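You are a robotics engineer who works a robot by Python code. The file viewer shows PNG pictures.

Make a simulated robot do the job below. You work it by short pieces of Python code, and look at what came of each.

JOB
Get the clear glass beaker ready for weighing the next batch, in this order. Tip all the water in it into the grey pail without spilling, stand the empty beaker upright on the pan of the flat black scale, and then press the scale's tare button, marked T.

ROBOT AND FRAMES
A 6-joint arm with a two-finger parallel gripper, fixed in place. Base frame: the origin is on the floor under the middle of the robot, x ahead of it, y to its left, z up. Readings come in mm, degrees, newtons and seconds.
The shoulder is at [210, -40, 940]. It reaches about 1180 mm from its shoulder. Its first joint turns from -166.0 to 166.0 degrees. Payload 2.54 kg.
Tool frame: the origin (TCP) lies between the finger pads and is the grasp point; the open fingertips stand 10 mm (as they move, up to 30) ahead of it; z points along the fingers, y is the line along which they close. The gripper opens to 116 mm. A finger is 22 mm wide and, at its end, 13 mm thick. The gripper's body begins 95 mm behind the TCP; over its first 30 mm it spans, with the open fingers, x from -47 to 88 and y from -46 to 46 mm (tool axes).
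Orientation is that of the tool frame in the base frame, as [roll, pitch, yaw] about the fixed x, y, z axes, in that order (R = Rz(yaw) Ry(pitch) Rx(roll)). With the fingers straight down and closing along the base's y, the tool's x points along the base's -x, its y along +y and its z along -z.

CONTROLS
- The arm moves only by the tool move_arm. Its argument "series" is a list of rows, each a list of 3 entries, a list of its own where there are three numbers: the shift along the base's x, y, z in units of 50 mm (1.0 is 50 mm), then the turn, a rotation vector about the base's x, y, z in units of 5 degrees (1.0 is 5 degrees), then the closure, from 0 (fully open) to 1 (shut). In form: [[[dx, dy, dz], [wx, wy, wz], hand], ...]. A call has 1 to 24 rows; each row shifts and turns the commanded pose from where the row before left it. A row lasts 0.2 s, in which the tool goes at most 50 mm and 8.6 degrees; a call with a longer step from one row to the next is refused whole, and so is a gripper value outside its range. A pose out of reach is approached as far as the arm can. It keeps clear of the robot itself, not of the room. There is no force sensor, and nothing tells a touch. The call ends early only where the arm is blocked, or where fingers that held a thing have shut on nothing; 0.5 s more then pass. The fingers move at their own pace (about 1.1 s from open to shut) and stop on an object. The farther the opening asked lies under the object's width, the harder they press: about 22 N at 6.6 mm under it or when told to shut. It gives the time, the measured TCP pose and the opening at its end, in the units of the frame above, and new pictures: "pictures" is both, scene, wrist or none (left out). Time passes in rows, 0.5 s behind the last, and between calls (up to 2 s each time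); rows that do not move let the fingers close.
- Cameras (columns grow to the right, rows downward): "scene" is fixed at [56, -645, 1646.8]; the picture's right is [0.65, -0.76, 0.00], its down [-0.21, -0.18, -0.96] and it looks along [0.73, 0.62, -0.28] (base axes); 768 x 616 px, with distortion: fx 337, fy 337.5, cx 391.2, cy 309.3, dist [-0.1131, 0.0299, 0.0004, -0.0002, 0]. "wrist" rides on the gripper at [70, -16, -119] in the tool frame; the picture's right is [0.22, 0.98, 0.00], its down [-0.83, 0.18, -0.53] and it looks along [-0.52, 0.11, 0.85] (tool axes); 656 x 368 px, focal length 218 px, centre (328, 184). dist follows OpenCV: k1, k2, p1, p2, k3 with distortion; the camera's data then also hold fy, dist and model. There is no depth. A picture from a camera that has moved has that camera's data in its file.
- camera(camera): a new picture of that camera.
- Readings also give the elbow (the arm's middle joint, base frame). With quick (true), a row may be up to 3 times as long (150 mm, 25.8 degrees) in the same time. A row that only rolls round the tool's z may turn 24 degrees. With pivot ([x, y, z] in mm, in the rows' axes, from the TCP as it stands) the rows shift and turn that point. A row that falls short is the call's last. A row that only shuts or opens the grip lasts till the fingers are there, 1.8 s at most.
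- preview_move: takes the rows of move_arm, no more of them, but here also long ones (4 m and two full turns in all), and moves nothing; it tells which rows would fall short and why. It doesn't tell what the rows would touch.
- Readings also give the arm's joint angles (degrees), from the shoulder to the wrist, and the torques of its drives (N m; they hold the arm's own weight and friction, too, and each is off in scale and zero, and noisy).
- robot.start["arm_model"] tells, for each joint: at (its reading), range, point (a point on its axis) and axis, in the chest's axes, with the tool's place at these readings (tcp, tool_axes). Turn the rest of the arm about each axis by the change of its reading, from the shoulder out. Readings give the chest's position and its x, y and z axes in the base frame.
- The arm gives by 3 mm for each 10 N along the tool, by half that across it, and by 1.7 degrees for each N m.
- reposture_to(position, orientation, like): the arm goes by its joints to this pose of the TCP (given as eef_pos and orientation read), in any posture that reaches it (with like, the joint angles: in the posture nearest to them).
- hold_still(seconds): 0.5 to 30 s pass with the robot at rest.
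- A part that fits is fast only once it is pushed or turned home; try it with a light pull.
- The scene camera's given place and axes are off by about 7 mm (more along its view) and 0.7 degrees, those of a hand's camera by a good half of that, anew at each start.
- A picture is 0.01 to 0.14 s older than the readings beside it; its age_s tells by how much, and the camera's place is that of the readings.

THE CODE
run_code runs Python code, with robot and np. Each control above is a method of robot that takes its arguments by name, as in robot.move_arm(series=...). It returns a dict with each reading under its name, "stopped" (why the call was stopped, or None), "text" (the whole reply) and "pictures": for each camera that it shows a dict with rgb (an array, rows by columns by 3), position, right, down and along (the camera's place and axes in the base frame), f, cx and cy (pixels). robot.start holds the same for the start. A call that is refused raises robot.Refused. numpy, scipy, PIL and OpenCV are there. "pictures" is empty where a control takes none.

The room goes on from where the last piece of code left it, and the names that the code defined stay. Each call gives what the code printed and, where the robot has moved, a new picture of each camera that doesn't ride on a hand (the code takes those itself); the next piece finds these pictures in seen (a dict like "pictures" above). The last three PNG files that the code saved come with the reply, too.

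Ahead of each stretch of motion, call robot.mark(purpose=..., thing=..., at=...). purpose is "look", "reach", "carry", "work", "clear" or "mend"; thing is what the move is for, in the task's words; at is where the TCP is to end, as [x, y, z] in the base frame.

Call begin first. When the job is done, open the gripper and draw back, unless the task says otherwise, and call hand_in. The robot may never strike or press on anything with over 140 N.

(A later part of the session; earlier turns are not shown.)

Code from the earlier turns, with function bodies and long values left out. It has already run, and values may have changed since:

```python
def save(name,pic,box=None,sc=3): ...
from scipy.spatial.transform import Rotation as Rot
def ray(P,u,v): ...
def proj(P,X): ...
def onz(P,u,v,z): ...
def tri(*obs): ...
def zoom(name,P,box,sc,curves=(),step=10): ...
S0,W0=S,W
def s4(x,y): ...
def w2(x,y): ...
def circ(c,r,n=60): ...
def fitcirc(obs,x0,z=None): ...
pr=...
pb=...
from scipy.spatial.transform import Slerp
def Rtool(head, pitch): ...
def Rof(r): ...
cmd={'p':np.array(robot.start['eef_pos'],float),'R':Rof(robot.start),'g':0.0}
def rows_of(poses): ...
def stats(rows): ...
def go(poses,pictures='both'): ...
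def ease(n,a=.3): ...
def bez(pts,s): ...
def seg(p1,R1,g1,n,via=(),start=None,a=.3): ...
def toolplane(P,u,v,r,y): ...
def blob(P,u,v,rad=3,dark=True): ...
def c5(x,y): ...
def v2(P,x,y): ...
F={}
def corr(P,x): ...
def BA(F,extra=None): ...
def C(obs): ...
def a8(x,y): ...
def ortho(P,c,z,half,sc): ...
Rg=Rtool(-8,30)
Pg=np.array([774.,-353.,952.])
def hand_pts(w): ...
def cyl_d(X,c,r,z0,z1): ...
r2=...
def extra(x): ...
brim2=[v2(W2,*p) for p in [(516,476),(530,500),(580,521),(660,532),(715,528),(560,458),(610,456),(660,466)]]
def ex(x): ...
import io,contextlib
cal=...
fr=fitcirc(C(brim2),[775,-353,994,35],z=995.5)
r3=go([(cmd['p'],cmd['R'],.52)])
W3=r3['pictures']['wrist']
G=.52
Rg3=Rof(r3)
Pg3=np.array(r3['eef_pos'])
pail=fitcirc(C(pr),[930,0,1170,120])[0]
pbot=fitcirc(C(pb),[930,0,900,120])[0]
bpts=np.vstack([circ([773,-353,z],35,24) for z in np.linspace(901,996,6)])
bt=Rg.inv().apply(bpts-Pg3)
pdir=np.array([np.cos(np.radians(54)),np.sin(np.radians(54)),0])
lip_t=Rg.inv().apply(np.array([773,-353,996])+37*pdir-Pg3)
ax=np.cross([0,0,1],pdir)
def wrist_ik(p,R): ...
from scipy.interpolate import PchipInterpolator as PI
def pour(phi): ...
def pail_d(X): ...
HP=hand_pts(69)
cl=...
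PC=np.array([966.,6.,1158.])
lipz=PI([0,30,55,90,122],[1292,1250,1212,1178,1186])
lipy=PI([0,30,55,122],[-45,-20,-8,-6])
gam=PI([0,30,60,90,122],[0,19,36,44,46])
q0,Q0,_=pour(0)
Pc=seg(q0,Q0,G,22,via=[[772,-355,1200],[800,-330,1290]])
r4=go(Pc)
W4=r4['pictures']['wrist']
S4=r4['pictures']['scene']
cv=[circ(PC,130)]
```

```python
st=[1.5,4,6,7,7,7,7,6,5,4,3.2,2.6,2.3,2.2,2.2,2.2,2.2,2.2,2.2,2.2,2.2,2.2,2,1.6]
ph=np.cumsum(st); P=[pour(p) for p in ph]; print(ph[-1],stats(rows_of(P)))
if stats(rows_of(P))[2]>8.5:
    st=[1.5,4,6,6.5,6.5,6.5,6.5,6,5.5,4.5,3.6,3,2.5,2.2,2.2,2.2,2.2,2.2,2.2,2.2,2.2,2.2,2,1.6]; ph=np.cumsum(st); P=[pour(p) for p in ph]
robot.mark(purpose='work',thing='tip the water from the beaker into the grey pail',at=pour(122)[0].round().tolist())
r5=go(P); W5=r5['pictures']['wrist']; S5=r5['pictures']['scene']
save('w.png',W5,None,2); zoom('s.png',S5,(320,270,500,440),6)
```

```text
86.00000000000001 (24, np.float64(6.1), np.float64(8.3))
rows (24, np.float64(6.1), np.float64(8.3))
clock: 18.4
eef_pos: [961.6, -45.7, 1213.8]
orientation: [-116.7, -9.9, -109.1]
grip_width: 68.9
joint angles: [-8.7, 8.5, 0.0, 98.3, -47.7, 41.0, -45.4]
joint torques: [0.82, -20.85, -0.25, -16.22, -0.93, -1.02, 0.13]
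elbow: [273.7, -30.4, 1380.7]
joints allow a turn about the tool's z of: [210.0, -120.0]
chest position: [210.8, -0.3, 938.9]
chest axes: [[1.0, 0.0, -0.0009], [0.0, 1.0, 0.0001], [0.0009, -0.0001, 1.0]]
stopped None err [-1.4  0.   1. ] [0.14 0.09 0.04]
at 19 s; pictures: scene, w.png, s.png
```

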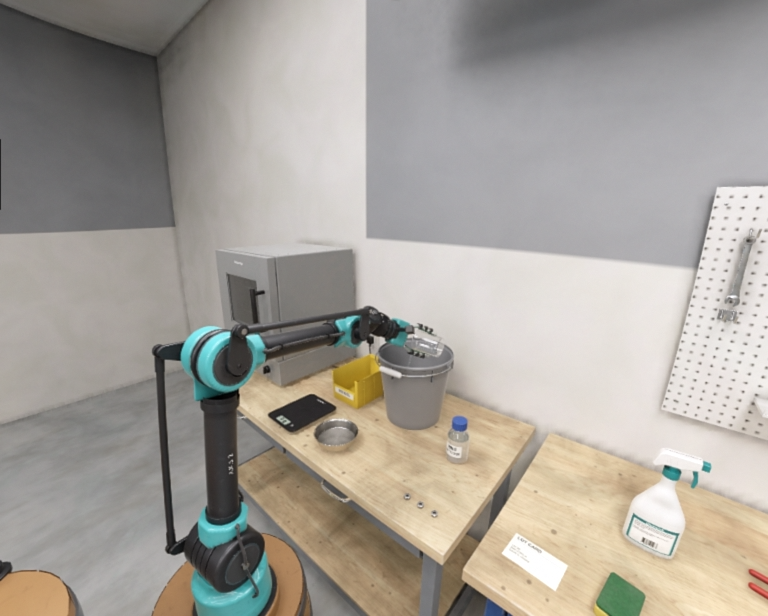

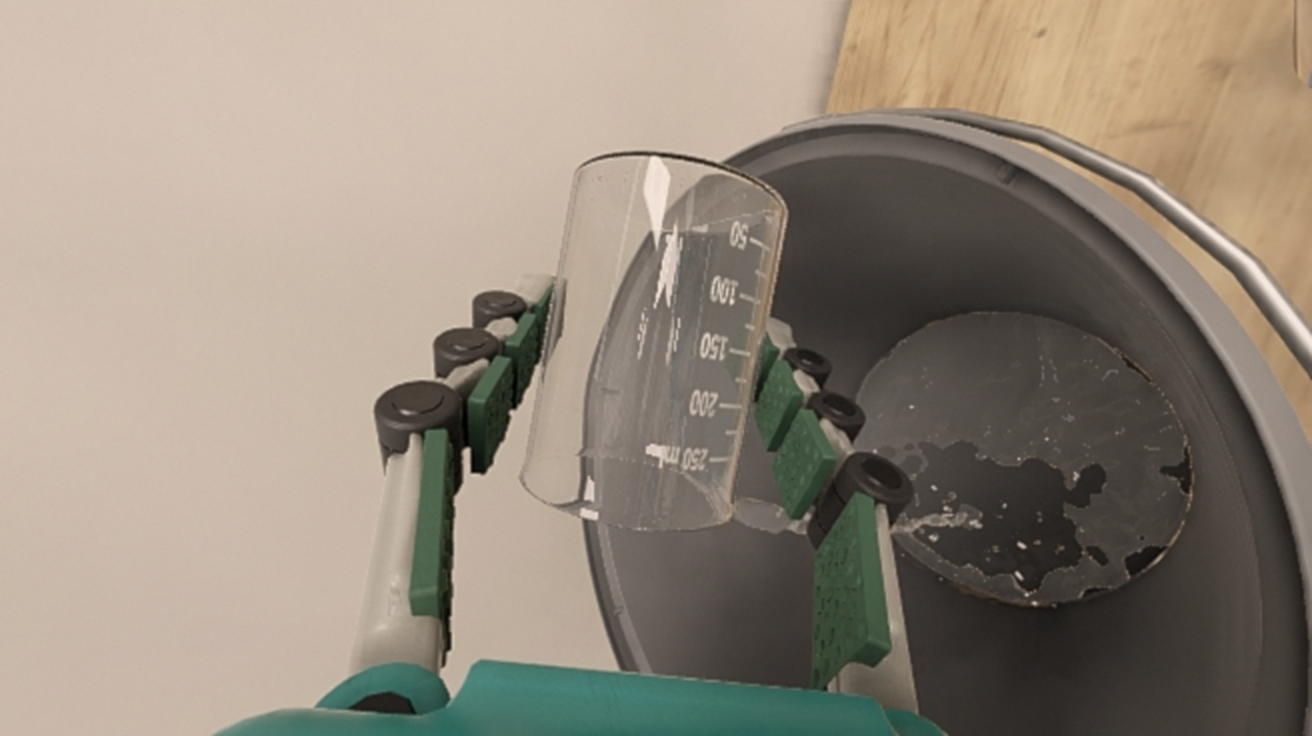

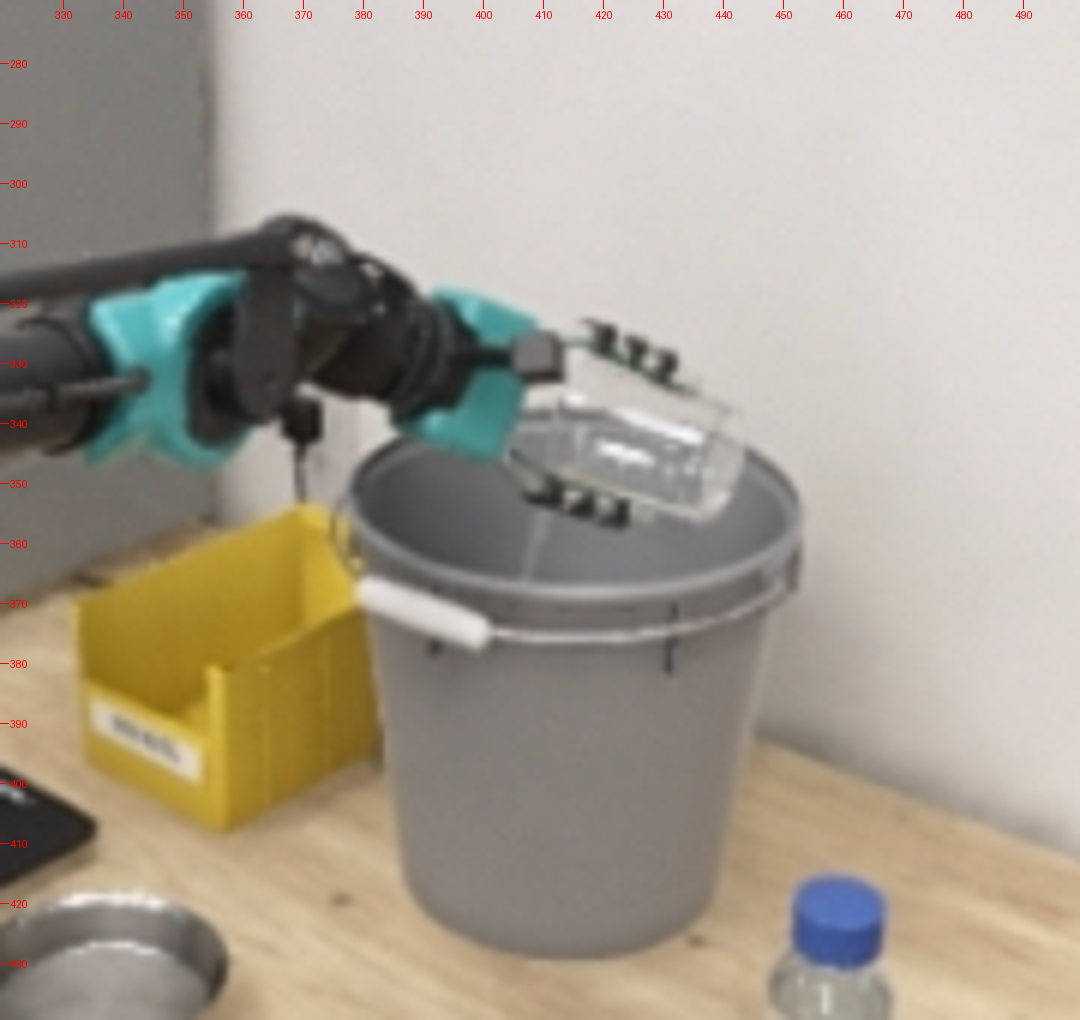

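```python
ph2=86+36*ease(13); P=[pour(min(p,122)) for p in ph2]+[pour(122)]*9
robot.mark(purpose='work',thing='tip the water from the beaker into the grey pail',at=pour(122)[0].round().tolist())
r6=go(P); W6=r6['pictures']['wrist']; S6=r6['pictures']['scene']
save('w.png',W6,None,2); zoom('s.png',S6,(320,270,500,440),6)
print([onz(corr(W0,cal),*p,921).round() for p in [(372.5,117.5),(423,128),(397.5,184.5),(354,176)]],'T',onz(corr(W0,cal),379.6,126.9,921).round(),'disp',onz(corr(W0,cal),395,134.5,921).round())
zoom('c.png',S4,(260,385,345,440),14)
```

```text
rows (22, np.float64(4.7), np.float64(3.8))
clock: 23.8
eef_pos: [960.5, -16.9, 1240.8]
orientation: [-96.1, -40.9, -116.1]
grip_width: 68.9
joint angles: [-15.2, 10.2, 0.0, 107.2, -83.7, 45.4, -45.5]
joint torques: [0.45, -21.62, -0.27, -16.01, -1.32, -0.12, 0.09]
elbow: [285.0, -17.3, 1378.3]
joints allow a turn about the tool's z of: [210.0, -120.0]
chest position: [210.8, -0.2, 938.9]
chest axes: [[1.0, 0.0, -0.0009], [0.0, 1.0, 0.0], [0.0009, 0.0, 1.0]]
stopped None err [ 0.5 -0.2  0.5] [ 0.23 -0.1  -0.22]
[array([574., 234., 921.]), array([573., 402., 921.]), array([791., 401., 921.]), array([789., 234., 921.])] T [598. 265. 921.] disp [612. 322. 921.]
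at 24 s; pictures: scene, w.png, s.png, c.png
```

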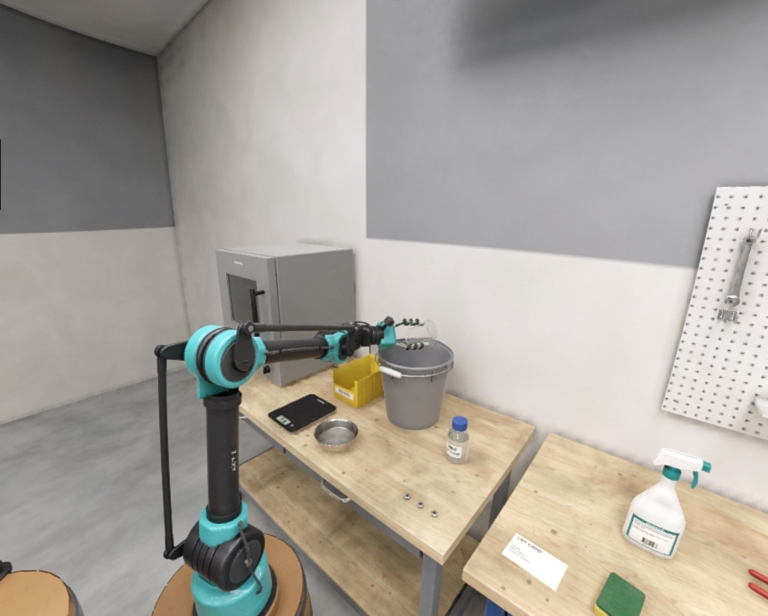

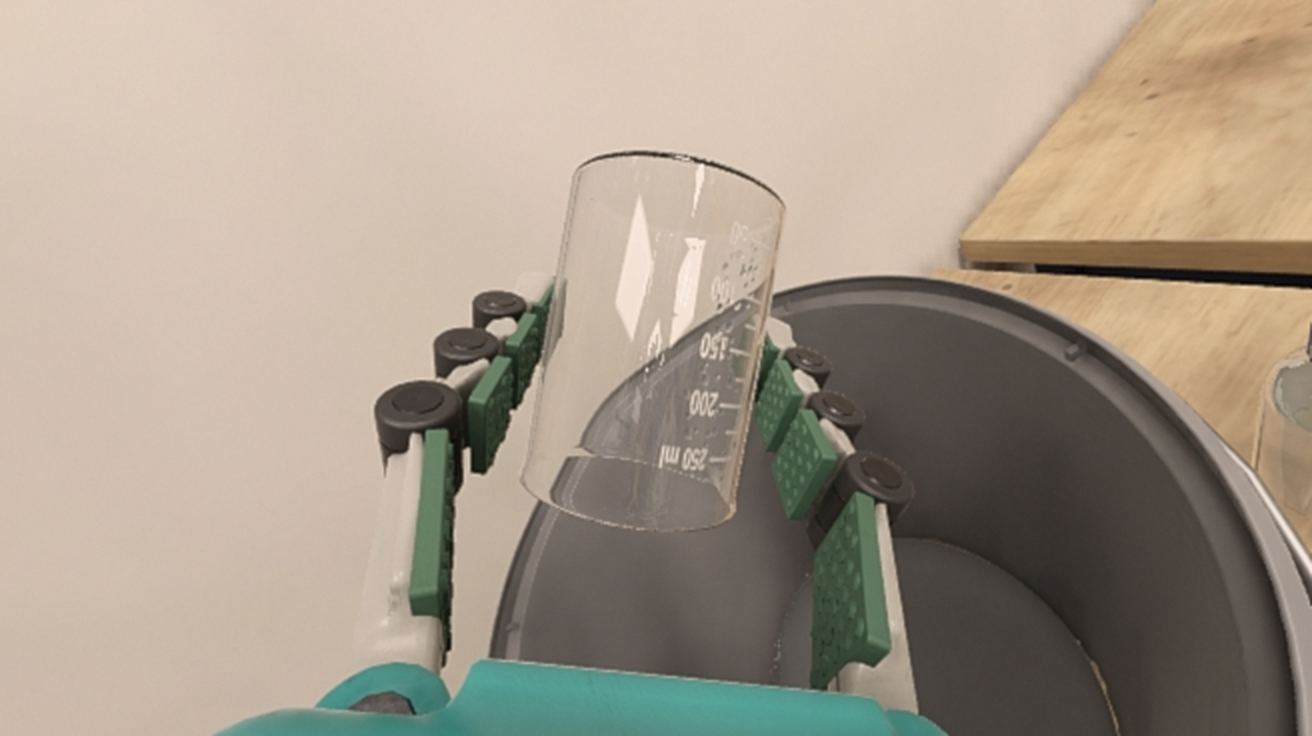

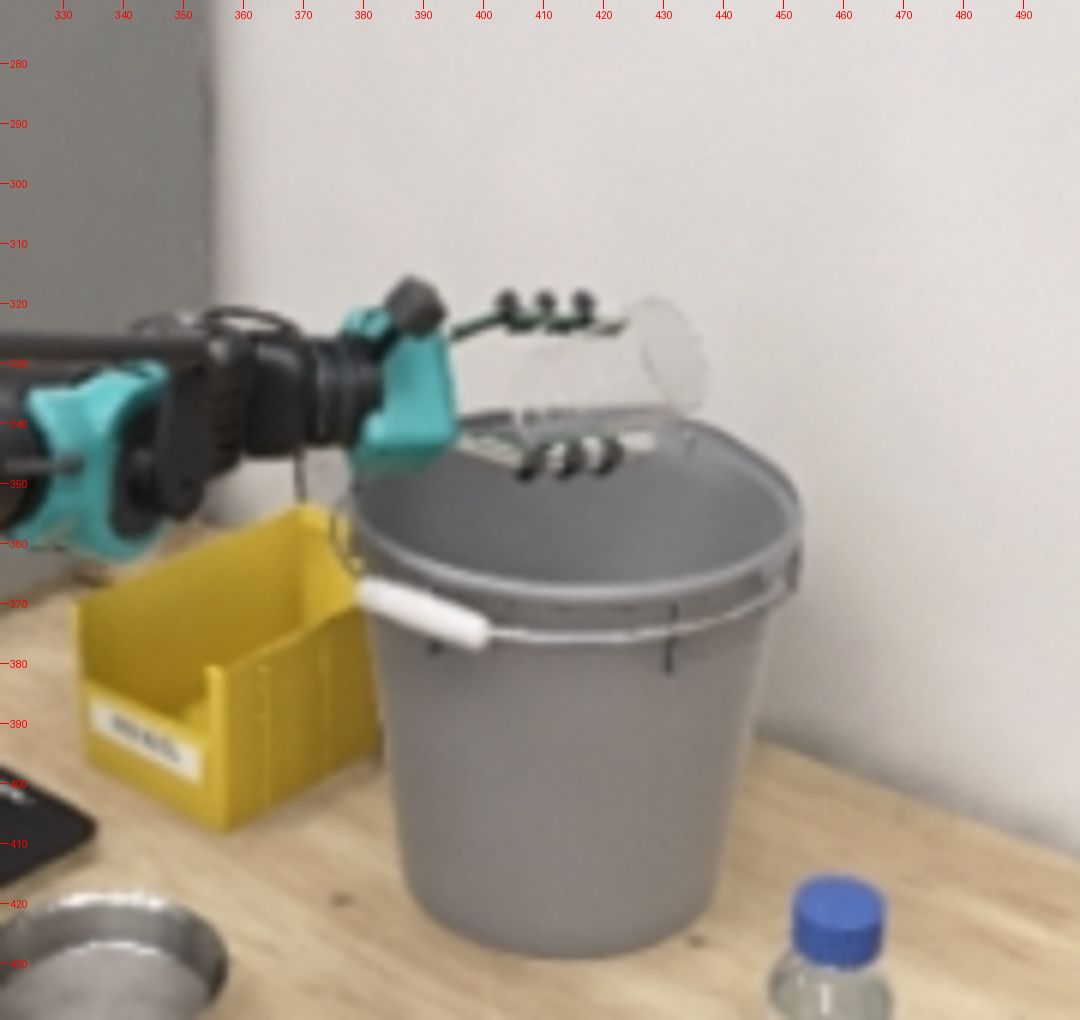

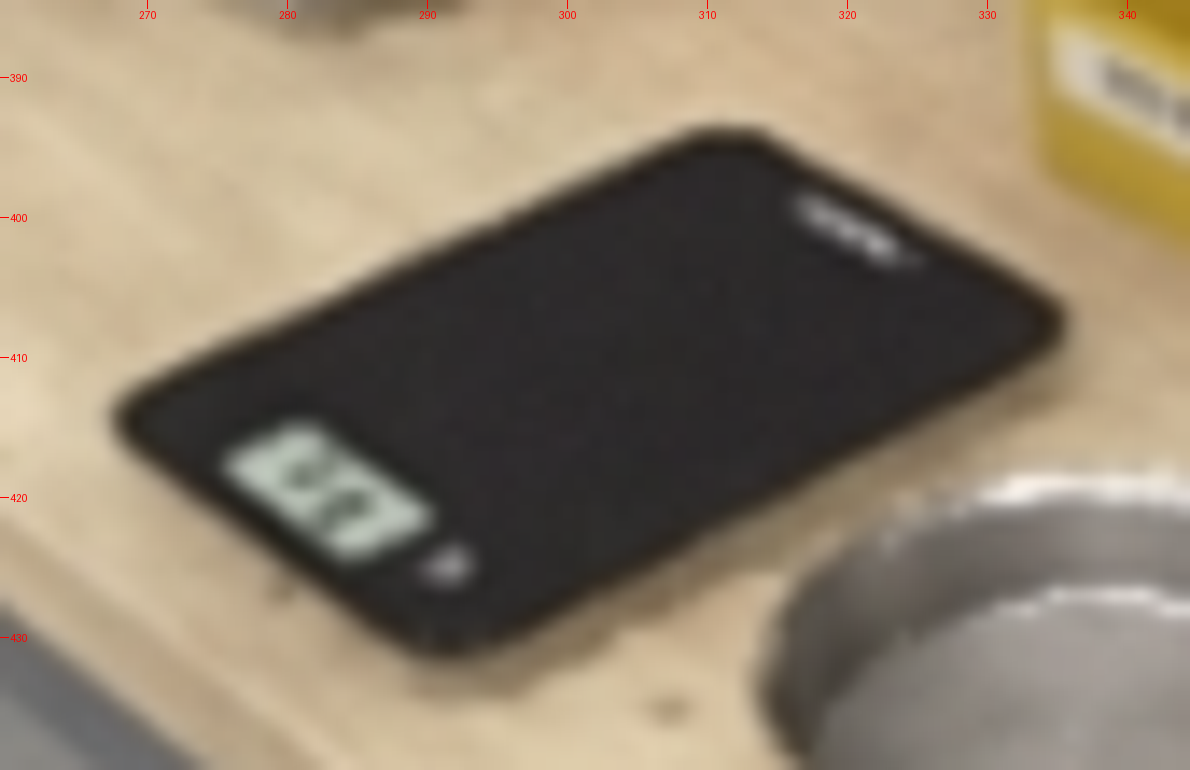

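```python
Rp=Rtool(22,30); Ph=np.array([700.,319.,1025.])
n=24
vr=np.array([.4,.8]+[1]*13+[.85,.65,.45,.25,.1]+[0]*4); sr=np.clip(np.cumsum(vr)/vr.sum(),0,1)
vp=np.array([.04,.08,.12,.16,.22,.3,.42,.58,.75,.9,1,1,1,1,1,1,1,1,.95,.85,.68,.48,.28,.1]); sp_=np.clip(np.cumsum(vp)/vp.sum(),0,1)
sl=Slerp([0,1],Rot.concatenate([cmd['R'],Rp])); pp=bez([cmd['p'],[900,10,1310],[700,300,1290],Ph],sp_)
P=[(q,sl(x),G) for q,x in zip(pp,sr)]
def box_d(X,lo,hi): return np.linalg.norm(np.maximum(np.maximum(np.array(lo)-X,X-np.array(hi)),0),axis=1).min()
ok=True
for q,Q,g in P:
    X=Q.apply(np.vstack([HP,bt]))+q; tilt=np.degrees(np.arccos(np.clip((Q*Rg.inv()).apply([0,0,1])[2],-1,1))); L=q+Q.apply(lip_t)
    c=(round(pail_d(X)),round(box_d(X,[840,190,900],[1100,350,1040]))); ok&=min(c)>20
    print(q.round(),round(tilt),'lip off',round(np.linalg.norm(L[:2]-PC[:2])),c,wrist_ik(q,Q))
pv=robot.preview_move(series=rows_of(P)); print(pv['text'],stats(rows_of(P)))
if ok and 'every row' in pv['text'] and stats(rows_of(P))[2]<8.6:
    robot.mark(purpose='carry',thing='empty beaker, to the pan of the scale',at=[700,319,972])
    r7=go(P); W7=r7['pictures']['wrist']; S7=r7['pictures']['scene']
    save('w.png',W7,None,2); zoom('s.png',S7,(220,320,400,460),6)
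```

```text
[ 959.  -16. 1241.] 119 lip off 9 (30, 192) [-15.  10.  96. -81.  45. -45.]
[ 957.  -15. 1243.] 113 lip off 12 (38, 199) [-15.   9.  95. -77.  45. -43.]
[ 954.  -13. 1246.] 106 lip off 18 (50, 209) [-15.   9.  93. -71.  45. -41.]
[ 950.  -11. 1250.] 98 lip off 27 (60, 219) [-15.   8.  91. -66.  45. -38.]
[ 944.   -6. 1254.] 91 lip off 38 (65, 226) [-14.   7.  89. -60.  45. -36.]
[ 937.    0. 1259.] 84 lip off 51 (70, 235) [-14.   6.  88. -54.  44. -34.]
[ 926.   10. 1265.] 76 lip off 69 (71, 231) [-14.   4.  87. -49.  44. -31.]
[ 911.   26. 1270.] 69 lip off 92 (67, 223) [-15.   3.  86. -44.  43. -29.]
[ 892.   47. 1274.] 61 lip off 122 (61, 214) [-16.   1.  86. -39.  43. -25.]
[ 870.   73. 1275.] 54 lip off 156 (60, 205) [-18.  -1.  87. -35.  43. -20.]
[ 846.  103. 1272.] 47 lip off 194 (53, 192) [-21.  -3.  89. -32.  43. -15.]
[ 824.  132. 1265.] 39 lip off 230 (55, 175) [-23.  -5.  92. -30.  43.  -9.]
[ 802.  162. 1255.] 32 lip off 265 (58, 158) [-26.  -7.  95. -27.  42.  -3.]
[ 781.  190. 1241.] 24 lip off 298 (64, 147) [-28.  -9.  98. -26.  40.   4.]
[ 762.  218. 1223.] 17 lip off 328 (80, 137) [-31. -10. 103. -24.  39.  10.]
[ 745.  243. 1201.] 11 lip off 356 (105, 124) [-34. -11. 107. -24.  37.  17.]
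[ 730.  266. 1175.] 6 lip off 380 (122, 112) [-36. -11. 112. -26.  36.  24.]
[ 717.  286. 1145.] 3 lip off 401 (139, 102) [-39. -10. 116. -28.  35.  30.]
[ 709.  300. 1113.] 1 lip off 417 (155, 98) [-41.  -9. 120. -30.  35.  34.]
[ 703.  310. 1083.] 0 lip off 427 (166, 101) [-42.  -7. 123. -31.  36.  37.]
[ 701.  315. 1057.] 0 lip off 433 (171, 98) [-43.  -5. 126. -32.  36.  38.]
[ 700.  318. 1039.] 0 lip off 435 (174, 98) [-43.  -3. 127. -32.  36.  38.]
[ 700.  319. 1029.] 0 lip off 436 (175, 98) [-44.  -2. 128. -33.  36.  38.]
[ 700.  319. 1025.] 0 lip off 437 (175, 98) [-44.  -1. 128. -33.  36.  38.]
every row is in reach (24, np.float64(38.0), np.float64(7.4))
rows (24, np.float64(38.0), np.float64(7.4))
clock: 28.9
eef_pos: [698.2, 320.0, 1025.7]
orientation: [-179.6, 59.8, -157.6]
grip_width: 68.9
joint angles: [-43.9, -1.6, 0.0, 126.5, -32.7, 36.7, 38.4]
joint torques: [1.07, -14.01, -0.07, -14.19, -0.57, -1.17, 0.12]
elbow: [203.9, -49.6, 1387.2]
joints allow a turn about the tool's z of: [130.0, -210.0]
chest position: [210.3, 1.1, 938.8]
chest axes: [[1.0, 0.0, -0.0007], [0.0, 1.0, -0.0004], [0.0007, 0.0004, 1.0]]
stopped None err [-1.8  1.   0.7] [-0.26  0.11  0.05]
at 29 s; pictures: scene, w.png, s.png
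```

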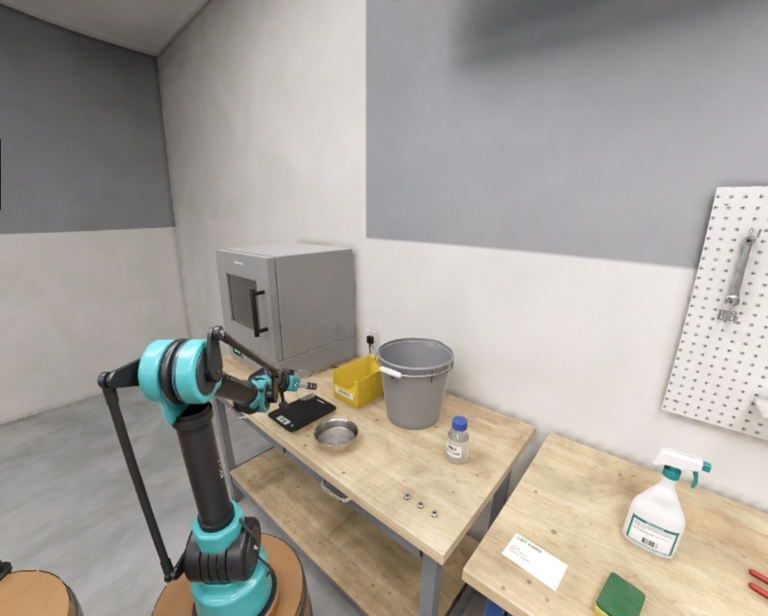

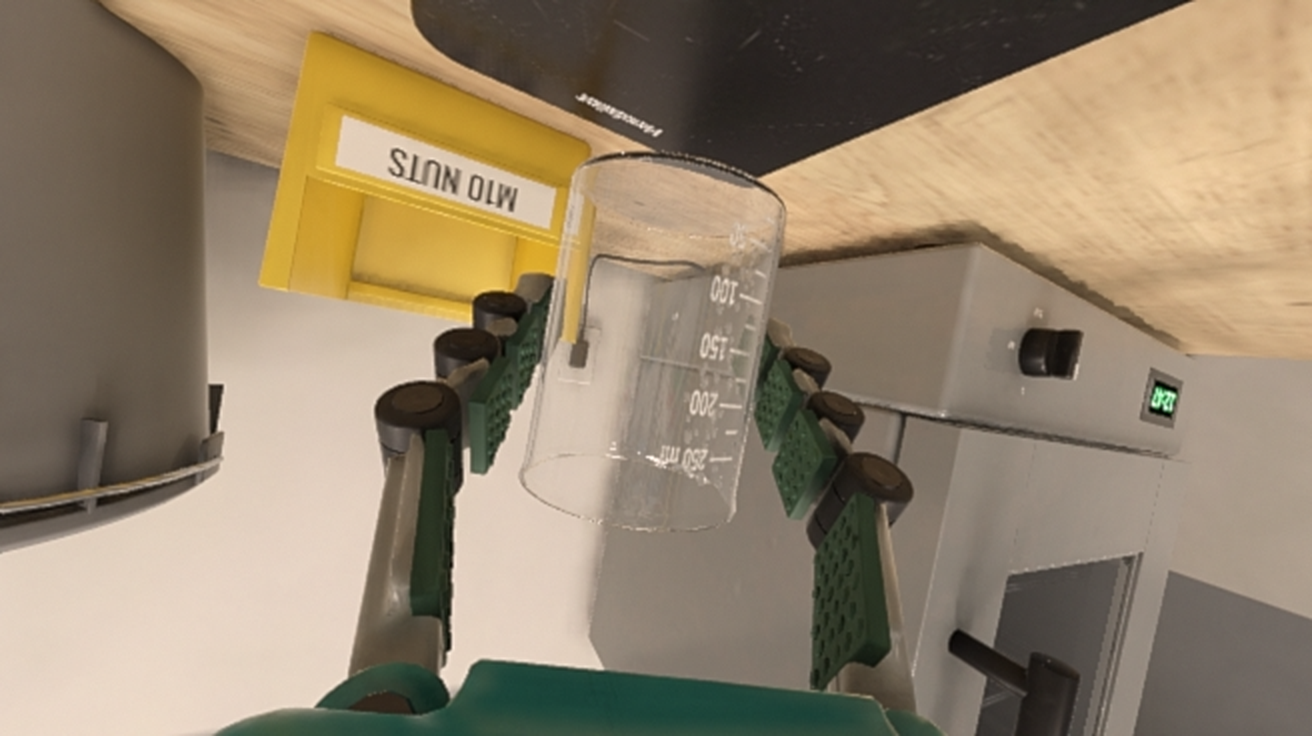

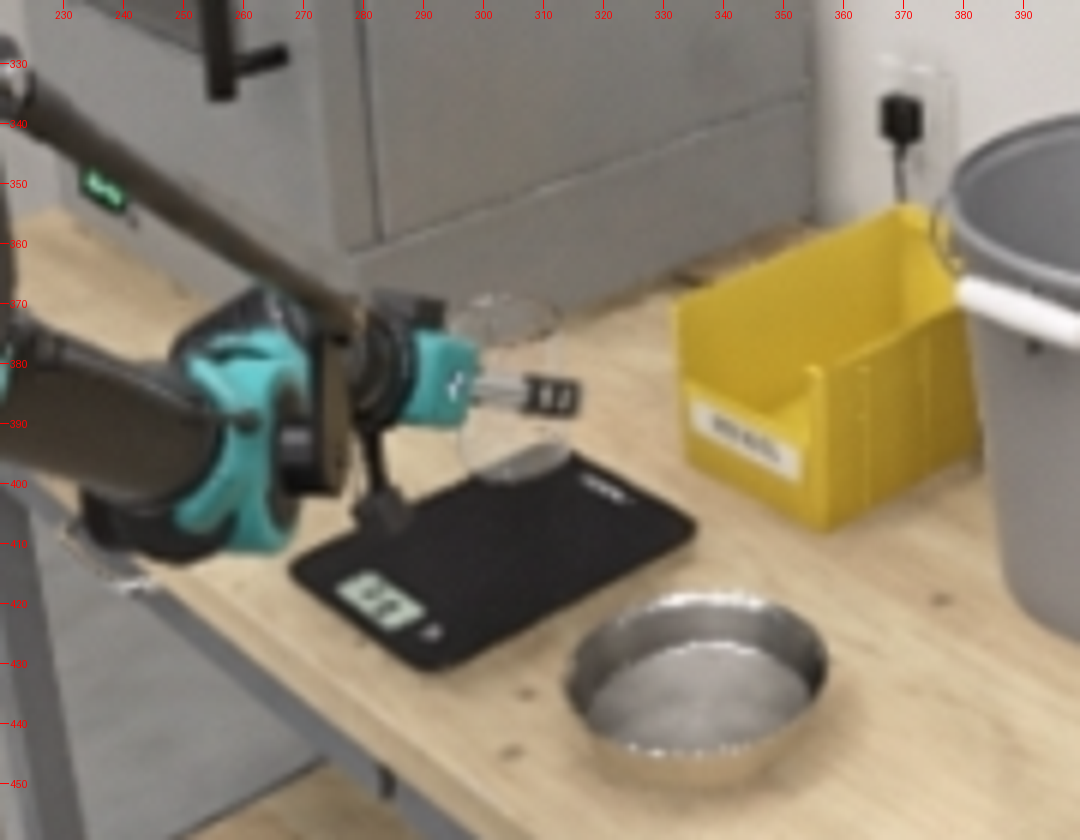

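```python
def cen(P,box,th=.4):
    g=P['rgb'].astype(float).mean(2)[box[1]:box[3],box[0]:box[2]]; return g
F['logo']=[s4(284,365),(W0,378.6,176.3),v2(W7,619,115)]
F['plug']=[s4(480,118),w2(755,553),v2(W7,579,354)]
F['label']=[(S7,220+746/6-.5,320+441/6-.5),w2(717,390),v2(W7,452,174)]
cal=BA(F,ex)
zoom('a.png',W7,(270,30,350,85),12)
for z in (916,919,922):
    print(z,'W7',[onz(corr(W7,cal),u/2-.5,v/2-.5,z)[:2].round(1).tolist() for u,v in [(412,5),(480,73),(600,125),(800,160),(1150,16)]])
    print('  W0',[onz(corr(W0,cal),u,v,z)[:2].round(1).tolist() for u,v in [(359.5,160),(370,179.3),(385,182),(405,167),(411,155)]])
# beaker base in the hand
bb3=[v2(W3,*p) for p in [(580,166),(605,153),(640,150),(690,155),(740,170),(775,193)]]
print(fitcirc(C(bb3),[773,-353,901,35],z=901))
```

```text
cal [ 1.5000e+00  5.0000e-02 -9.3000e+00 -1.5000e-01  2.6000e-01 -4.8000e-01
  3.2500e+00  3.2000e-01  2.4100e+00 -2.0000e-02 -2.8000e-01  5.0000e-01
  9.0168e+02] 
sd [3.95 3.89 3.47 0.18 0.18 0.17 0.27 1.42 1.21 0.16 0.08 0.09 1.36] rms 1.069506073669729
k_beaker [ 729.1 -315.7  901.9] [[0.2, -0.5], [-0.2, -0.0], [-0.1, 0.5], [0.1, -0.2]]
k2 [847.6  83.3 901.6] [[0.1, -0.1], [-0.3, -0.2], [0.1, 0.2]]
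k3 [579.5 -25.9 901.7] [[0.0, -0.1], [-0.0, -0.1]]
k4 [578.4 163.1 901.7] [[0.0, -0.2], [-0.0, -0.1]]
k5 [616.7 199.9 901.7] [[0.1, -0.1], [0.0, -0.1]]
t2a [ 772.9 -582.6  900.6] [[0.1, -0.1], [-0.0, -0.3], [0.1, 0.0]]
t2b [ 876.4 -500.9  900.7] [[0.1, -0.1], [-0.1, -0.2], [0.1, -0.0]]
card1 [ 711.8 -508.3  902. ] [[-0.0, 0.1], [0.1, -0.2], [0.0, 0.2]]
card2 [ 701.  -635.4  901.5] [[-0.0, 0.1], [0.3, -0.2], [-0.1, 0.2]]
card3 [ 626.4 -628.6  900.4] [[-0.0, 0.1], [0.1, -0.0], [-0.0, 0.1]]
card4 [ 636.2 -501.1  902. ] [[-0.1, 0.1], [-0.1, 0.1]]
nut1 [ 628.8 -228.4  906.7] [[-0.2, 0.1], [-0.1, 0.2]]
nut2 [ 628.5 -273.1  907.8] [[-0.0, 0.0], [-0.0, 0.0]]
nut3 [ 628.  -318.2  907.5] [[-0.1, 0.0], [-0.0, 0.1]]
cap [ 860.  -249.3 1041.2] [[0.0, 0.0], [0.0, 0.0]]
plug [1169.3  437.5 1039. ] [[-1.9, -0.0], [2.8, 0.4], [-4.4, -0.5]]
logo [772.5 319.9 918.2] [[-0.0, 0.3], [-0.3, -0.0], [0.1, 0.1]]
T [596.3 262.9 924.6] [[0.0, -0.0], [0.0, -0.0]]
label [845.  257.9 946.9] [[0.2, 0.2], [-0.8, -0.5], [0.1, 0.1]]
916 W7 [[768.2, 236.4], [793.4, 261.8], [792.4, 317.5], [743.5, 404.5], [626.1, 405.3]]
  W0 [[724.5, 235.4], [792.1, 295.2], [791.8, 353.1], [717.8, 401.1], [669.8, 403.2]]
919 W7 [[762.8, 237.0], [787.4, 261.7], [786.4, 315.9], [738.9, 400.4], [624.7, 401.2]]
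  W0 [[723.2, 234.6], [790.4, 294.1], [790.2, 351.8], [716.4, 399.6], [668.7, 401.7]]
922 W7 [[757.5, 237.6], [781.3, 261.6], [780.4, 314.2], [734.3, 396.3], [623.4, 397.1]]
  W0 [[721.9, 233.8], [788.8, 293.1], [788.6, 350.5], [715.1, 398.2], [667.6, 400.2]]
(array([ 777.1, -353.6,  901. ,   32.3]), array([ 0. ,  0.1, -0.1, -0. ,  0.1, -0.1,  0. ]))
at 29 s; pictures: a.png
```

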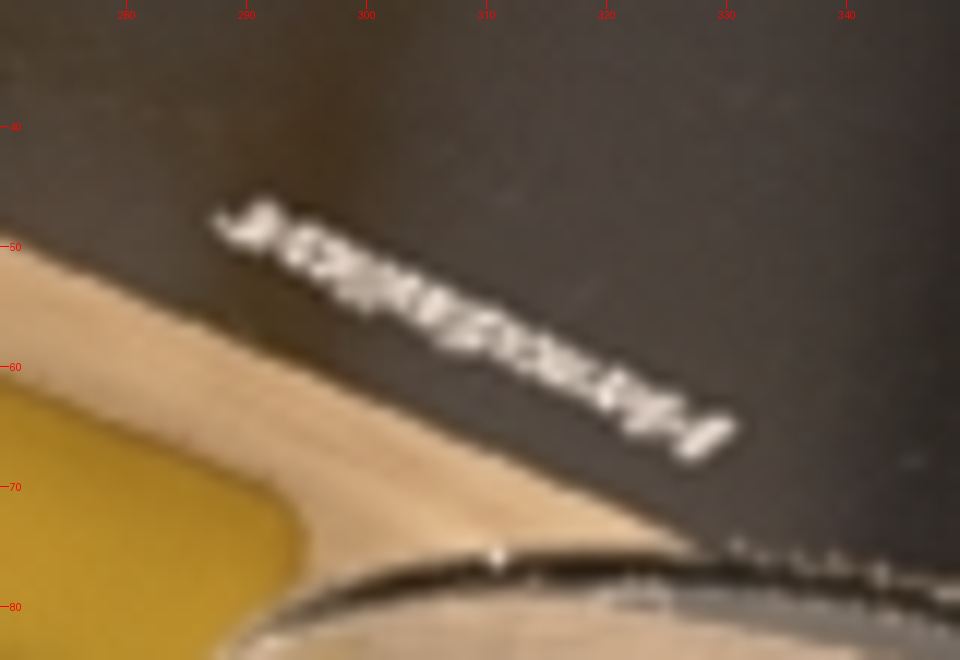

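```python
F['plug']=F['plug'][:2]; F.pop('label')
buf=io.StringIO()
with contextlib.redirect_stdout(buf): cal=BA(F,ex)
print([l for l in buf.getvalue().splitlines() if l.startswith(('logo','k_beaker','T '))])
Pp=np.array([700.,318.,968.5])
s=np.cumsum([4,10,13,12,8,4.5,2.5,1.5,1]); s=s/s[-1]
P=[(cmd['p']+(Pp-cmd['p'])*x,Rp,G) for x in s]
robot.mark(purpose='carry',thing='empty beaker, to the pan of the scale',at=Pp.tolist())
r8=go(P); W8=r8['pictures']['wrist']; S8=r8['pictures']['scene']
save('w.png',W8,None,2); zoom('s.png',S8,(250,360,350,445),11)
```

```text
['k_beaker [ 729.5 -315.5  901.8] [[0.2, -0.3], [-0.2, -0.1], [-0.0, 0.3], [0.1, -0.1]]', 'logo [774.6 320.7 917.3] [[-0.0, 0.3], [-0.3, 0.0], [0.1, 0.1]]', 'T [597.7 263.2 924.8] [[0.0, -0.0], [0.0, -0.0]]']
rows (9, np.float64(13.0), np.float64(0.0))
clock: 31.2
eef_pos: [698.2, 319.0, 971.3]
orientation: [179.9, 59.9, -158.0]
grip_width: 68.9
joint angles: [-43.7, 4.3, 0.0, 137.0, -32.4, 36.4, 38.3]
joint torques: [0.32, -13.93, -0.26, -11.09, -0.32, -0.37, 0.09]
elbow: [231.2, -16.0, 1383.3]
joints allow a turn about the tool's z of: [130.0, -210.0]
chest position: [210.2, 1.1, 938.8]
chest axes: [[1.0, 0.0, -0.0005], [0.0, 1.0, -0.0004], [0.0005, 0.0004, 1.0]]
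stopped None err [-1.8  1.   2.8] [0.01 0.11 0.09]
at 31 s; pictures: scene, w.png, s.png
```

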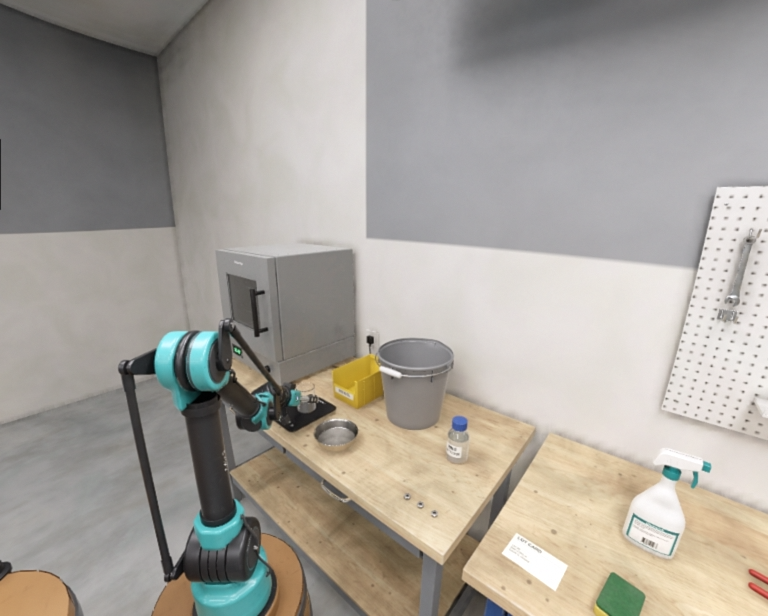

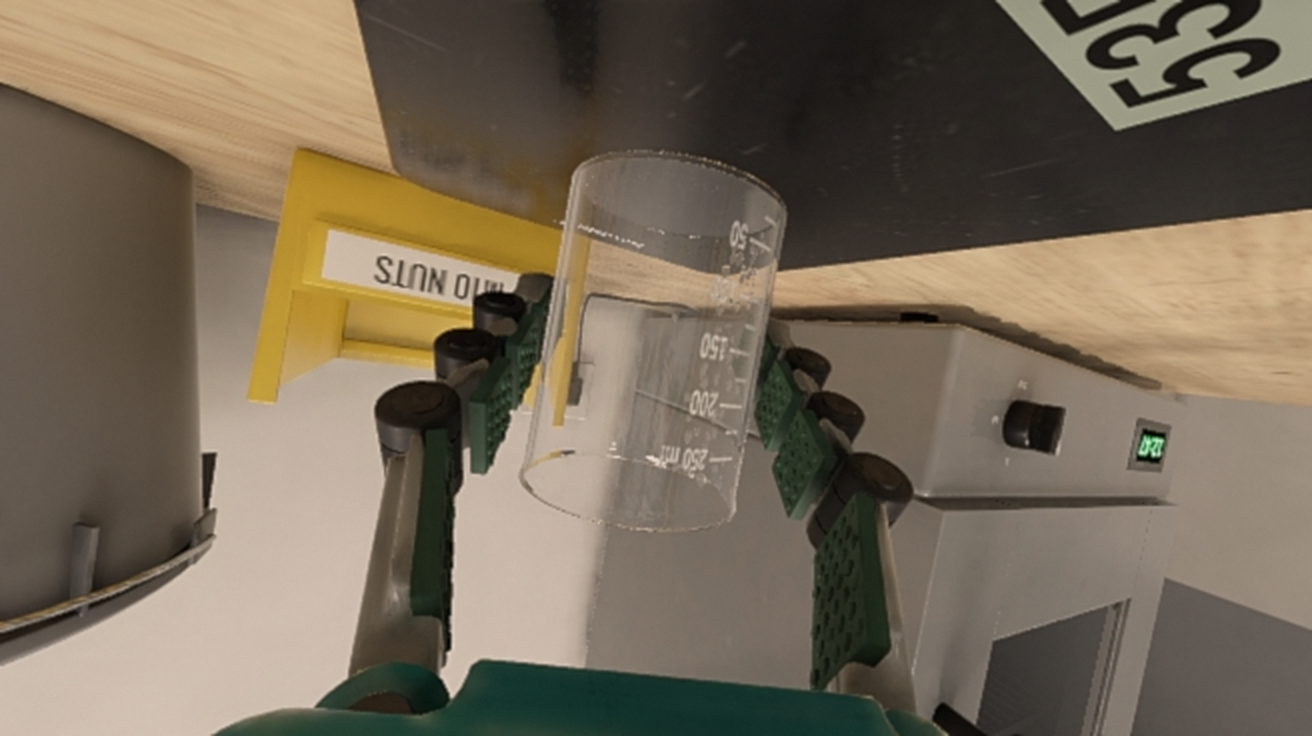

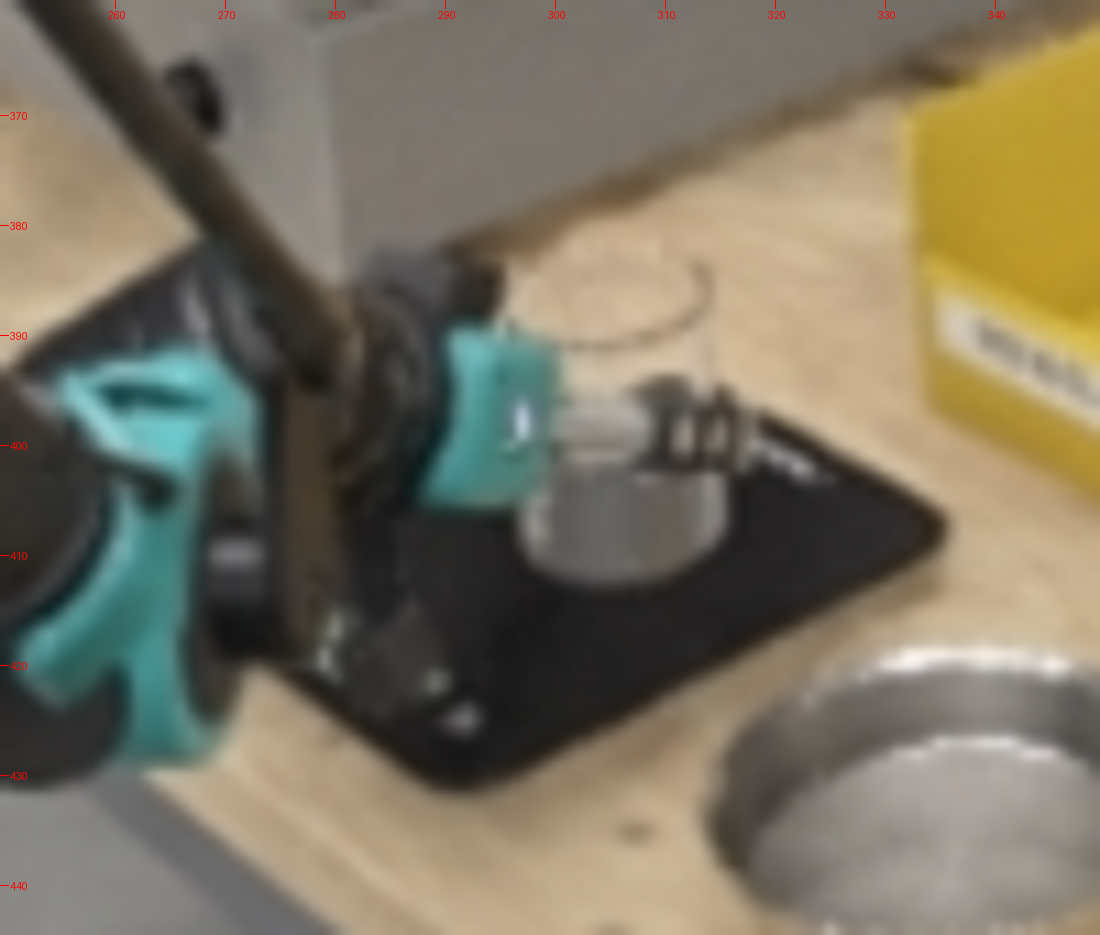

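```python
zt=Rp.apply([0,0,1]); Rt=Rtool(22,90); Pt=np.array([598.,262.,995.])
n=16; s=np.clip(ease(n),0,1); pp=bez([Pp,Pp-110*zt,[598,262,1035],Pt],np.interp(s,[0,.4,1],[0,.55,1]))
sr=np.r_[np.zeros(4),np.clip(ease(12,.25),0,1)]; sl=Slerp([0,1],Rot.concatenate([Rp,Rt]))
gs=np.r_[np.full(7,.1),np.linspace(.1,1,9)[1:],1]
P=[(q,sl(x),g) for q,x,g in zip(pp,sr,gs)]
cl=np.array([[cyl_d(Q.apply(hand_pts(116*(1-g)))+q,[702,319],35,918,1014),(Q.apply(hand_pts(116*(1-g)))+q)[:,2].min()-920] for q,Q,g in P]); print(cl.round().T,stats(rows_of(P)))
pv=robot.preview_move(series=rows_of(P)); print(pv['text'])
if cl.min()>13 and 'every row' in pv['text']:
    robot.mark(purpose='clear',thing='empty beaker',at=Pp.tolist())
    ro=go([(Pp,Rp,.1)],None)
    if ro['grip_width']>95:
        robot.mark(purpose='reach',thing="scale's tare button, marked T",at=[598,262,950])
        r9=go(P); W9=r9['pictures']['wrist']; S9=r9['pictures']['scene']
        save('w.png',W9,None,2); zoom('s.png',S9,(250,360,350,445),11)
```

```text
[[17. 17. 17. 18. 22. 30. 38. 38. 41. 46. 53. 60. 64. 68. 69. 70.]
 [24. 27. 33. 40. 50. 63. 70. 71. 71. 71. 69. 62. 54. 48. 45. 45.]] (16, np.float64(17.2), np.float64(6.4))
every row is in reach
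rows (1, np.float64(0.0), np.float64(0.0))
clock: 32.1
eef_pos: [698.4, 317.2, 970.7]
orientation: [180.0, 59.9, -158.0]
grip_width: 104.5
joint angles: [-43.7, 4.5, 0.0, 137.3, -32.4, 36.4, 38.3]
joint torques: [0.45, -15.08, -0.22, -11.84, -0.42, -1.15, 0.11]
elbow: [235.7, -17.1, 1384.7]
joints allow a turn about the tool's z of: [130.0, -210.0]
chest position: [210.3, 1.1, 938.8]
chest axes: [[1.0, 0.0, -0.0006], [0.0, 1.0, -0.0004], [0.0006, 0.0004, 1.0]]
stopped None err [-1.6 -0.8  2.2] [-0.04  0.09  0.  ]
rows (16, np.float64(17.2), np.float64(6.4))
clock: 35.7
eef_pos: [597.3, 261.6, 995.8]
orientation: [179.7, 0.0, -157.6]
grip_width: 0.2
joint angles: [-37.9, 2.6, 0.0, 111.1, 0.1, 89.8, 15.6]
joint torques: [0.74, -15.61, -0.4, -13.75, 0.12, 0.1, 0.11]
elbow: [224.4, -26.8, 1386.2]
joints allow a turn about the tool's z of: [150.0, -180.0]
chest position: [210.3, 1.1, 938.8]
chest axes: [[1.0, 0.0, -0.0007], [0.0, 1.0, -0.0004], [0.0007, 0.0004, 1.0]]
stopped None err [-0.7 -0.4  0.8] [0.28 0.11 0.4 ]
at 36 s; pictures: scene, w.png, s.png
```

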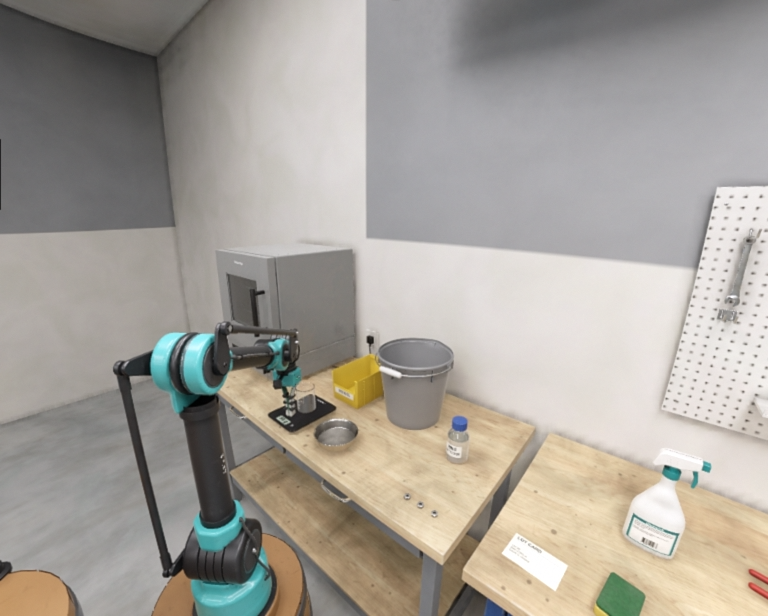

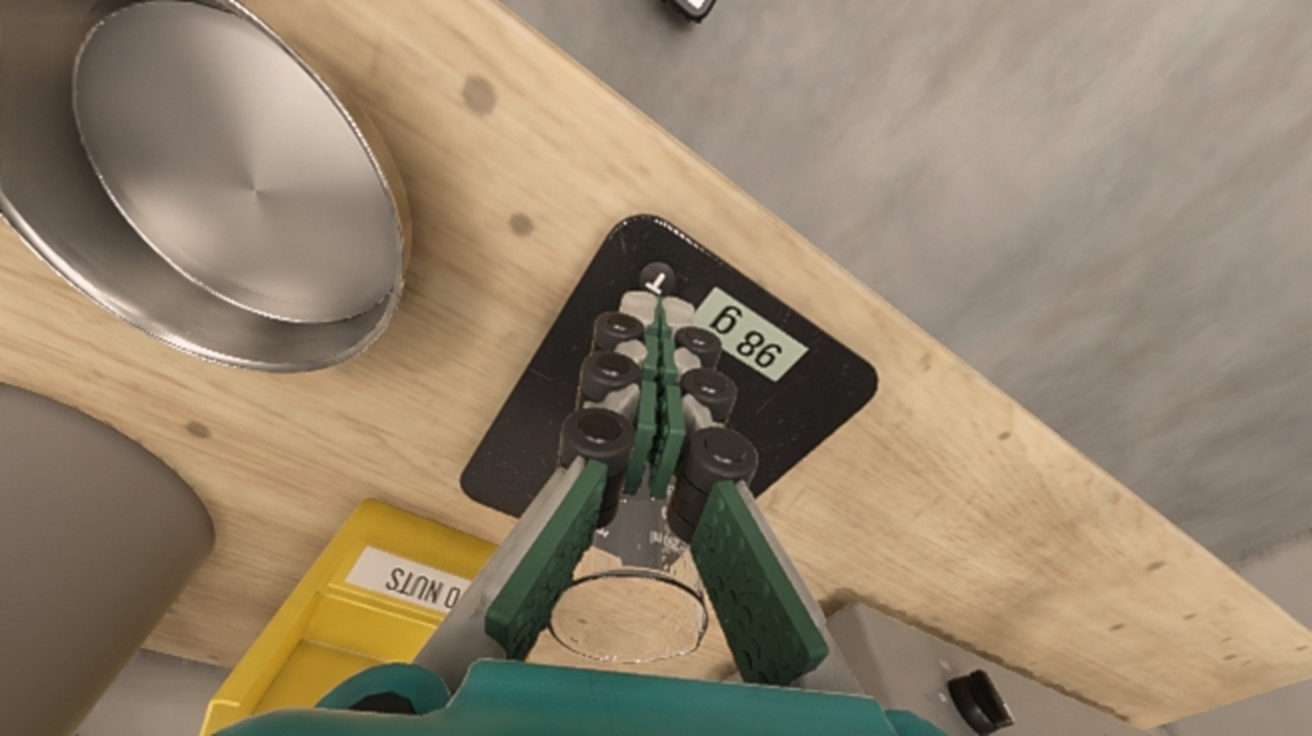

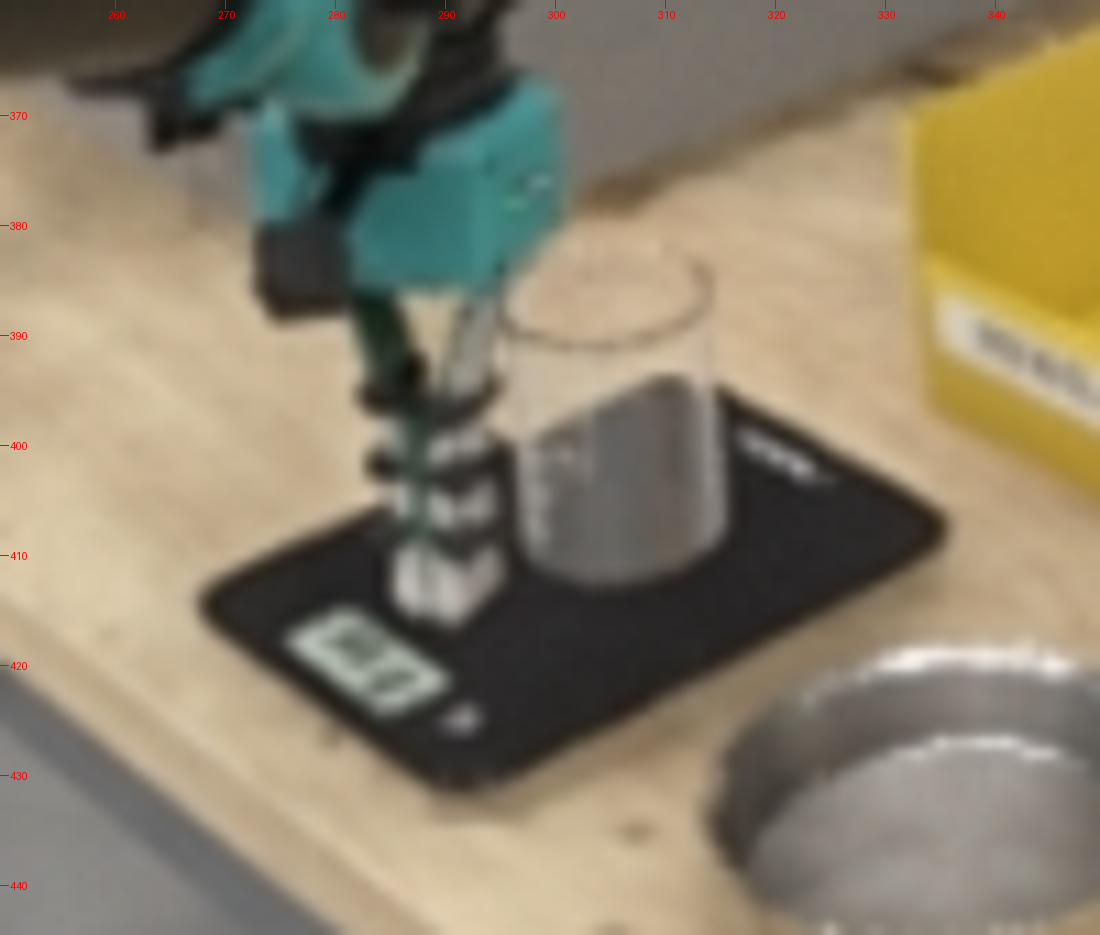

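```python
F['k4'].append(blob(*v2(W9,479,94),14)); F['k5'].append(blob(*v2(W9,521,224),9)); F['k2'].append(blob(*v2(W9,197,430),8))
F['T'].append(blob(*v2(W9,657,284),6,False))
cal=BA(F,ex)
Q=corr(W9,cal); R=Rof(r9); oo=R.inv().apply(Q['position']-r9['eef_pos'])
for u,v in [(660,296),(640,291),(678,298)]:
    d=R.inv().apply(ray(Q,u/2-.5,v/2-.5)); print([(oo+d*(x-oo[0])/d[0]).round(1) for x in (9,10,11)])
for z in (920,923,926): print(onz(Q,328.7,138.8,z).round(1))
zoom('w.png',W9,(295,100,375,185),12)
```

```text
cal [ 5.0000e-02 -7.1000e-01 -8.5300e+00 -1.9000e-01  3.2000e-01 -4.6000e-01
  3.2300e+00  3.7000e-01  1.0600e+00 -7.0000e-02 -2.3000e-01  5.5000e-01
  9.0104e+02] 
sd [3.77 4.04 3.49 0.21 0.16 0.16 0.25 1.37 0.79 0.08 0.05 0.07 1.32] rms 0.4323494279909723
k_beaker [ 729.  -315.1  901.3] [[0.2, -0.3], [-0.0, -0.1], [-0.0, 0.4], [0.1, -0.2]]
k2 [848.2  85.8 900.8] [[-0.2, -0.2], [0.2, -0.3], [-0.0, -0.1], [-0.2, 0.3]]
k3 [579.7 -25.2 901.1] [[0.0, 0.0], [0.0, -0.0]]
k4 [578.5 164.2 901. ] [[-0.1, -0.0], [-0.0, -0.1], [-0.0, 0.0]]
k5 [616.8 200.7 901. ] [[-0.0, 0.0], [-0.1, -0.2], [-0.0, 0.1]]
t2a [ 772.4 -582.1  900.8] [[0.1, -0.1], [-0.0, -0.4], [0.1, 0.0]]
t2b [ 876.3 -500.6  900.8] [[0.1, -0.2], [-0.0, -0.2], [0.1, -0.1]]
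card1 [ 711.3 -507.8  902.2] [[-0.0, 0.1], [0.1, -0.3], [0.1, 0.2]]
card2 [ 700.5 -634.9  901.7] [[-0.0, 0.1], [0.2, -0.2], [-0.1, 0.2]]
card3 [ 625.8 -628.   900.6] [[-0.1, 0.1], [0.0, -0.1], [0.0, 0.1]]
card4 [ 635.8 -500.5  902.2] [[-0.1, 0.0], [-0.0, 0.1]]
nut1 [ 628.6 -227.9  906.9] [[-0.2, 0.1], [-0.1, 0.2]]
nut2 [ 628.3 -272.6  908. ] [[0.0, -0.0], [0.0, -0.0]]
nut3 [ 627.7 -317.6  907.7] [[-0.0, 0.0], [-0.0, 0.1]]
cap [ 860.  -248.7 1041.5] [[-0.0, -0.1], [-0.0, -0.0]]
plug [1171.6  426.6 1039.9] [[-0.1, 0.2], [-0.1, 0.2]]
logo [773.5 320.3 917.1] [[0.1, 0.4], [-0.7, -0.1], [0.1, 0.1]]
T [599.2 265.8 922.5] [[0.3, -0.1], [0.1, 0.7], [0.1, -0.2]]
[array([ 9. ,  2.2, 32.3]), array([10. ,  2. , 29.8]), array([11. ,  1.8, 27.4])]
[array([ 9. , -5.3, 33.3]), array([10. , -5.4, 30.9]), array([11. , -5.5, 28.4])]
[array([ 9. ,  9.1, 33.7]), array([10. ,  8.8, 31.2]), array([11. ,  8.4, 28.8])]
[596.4 265.7 920. ]
[595.4 265.1 923. ]
[594.5 264.4 926. ]
at 36 s; pictures: w.png
```

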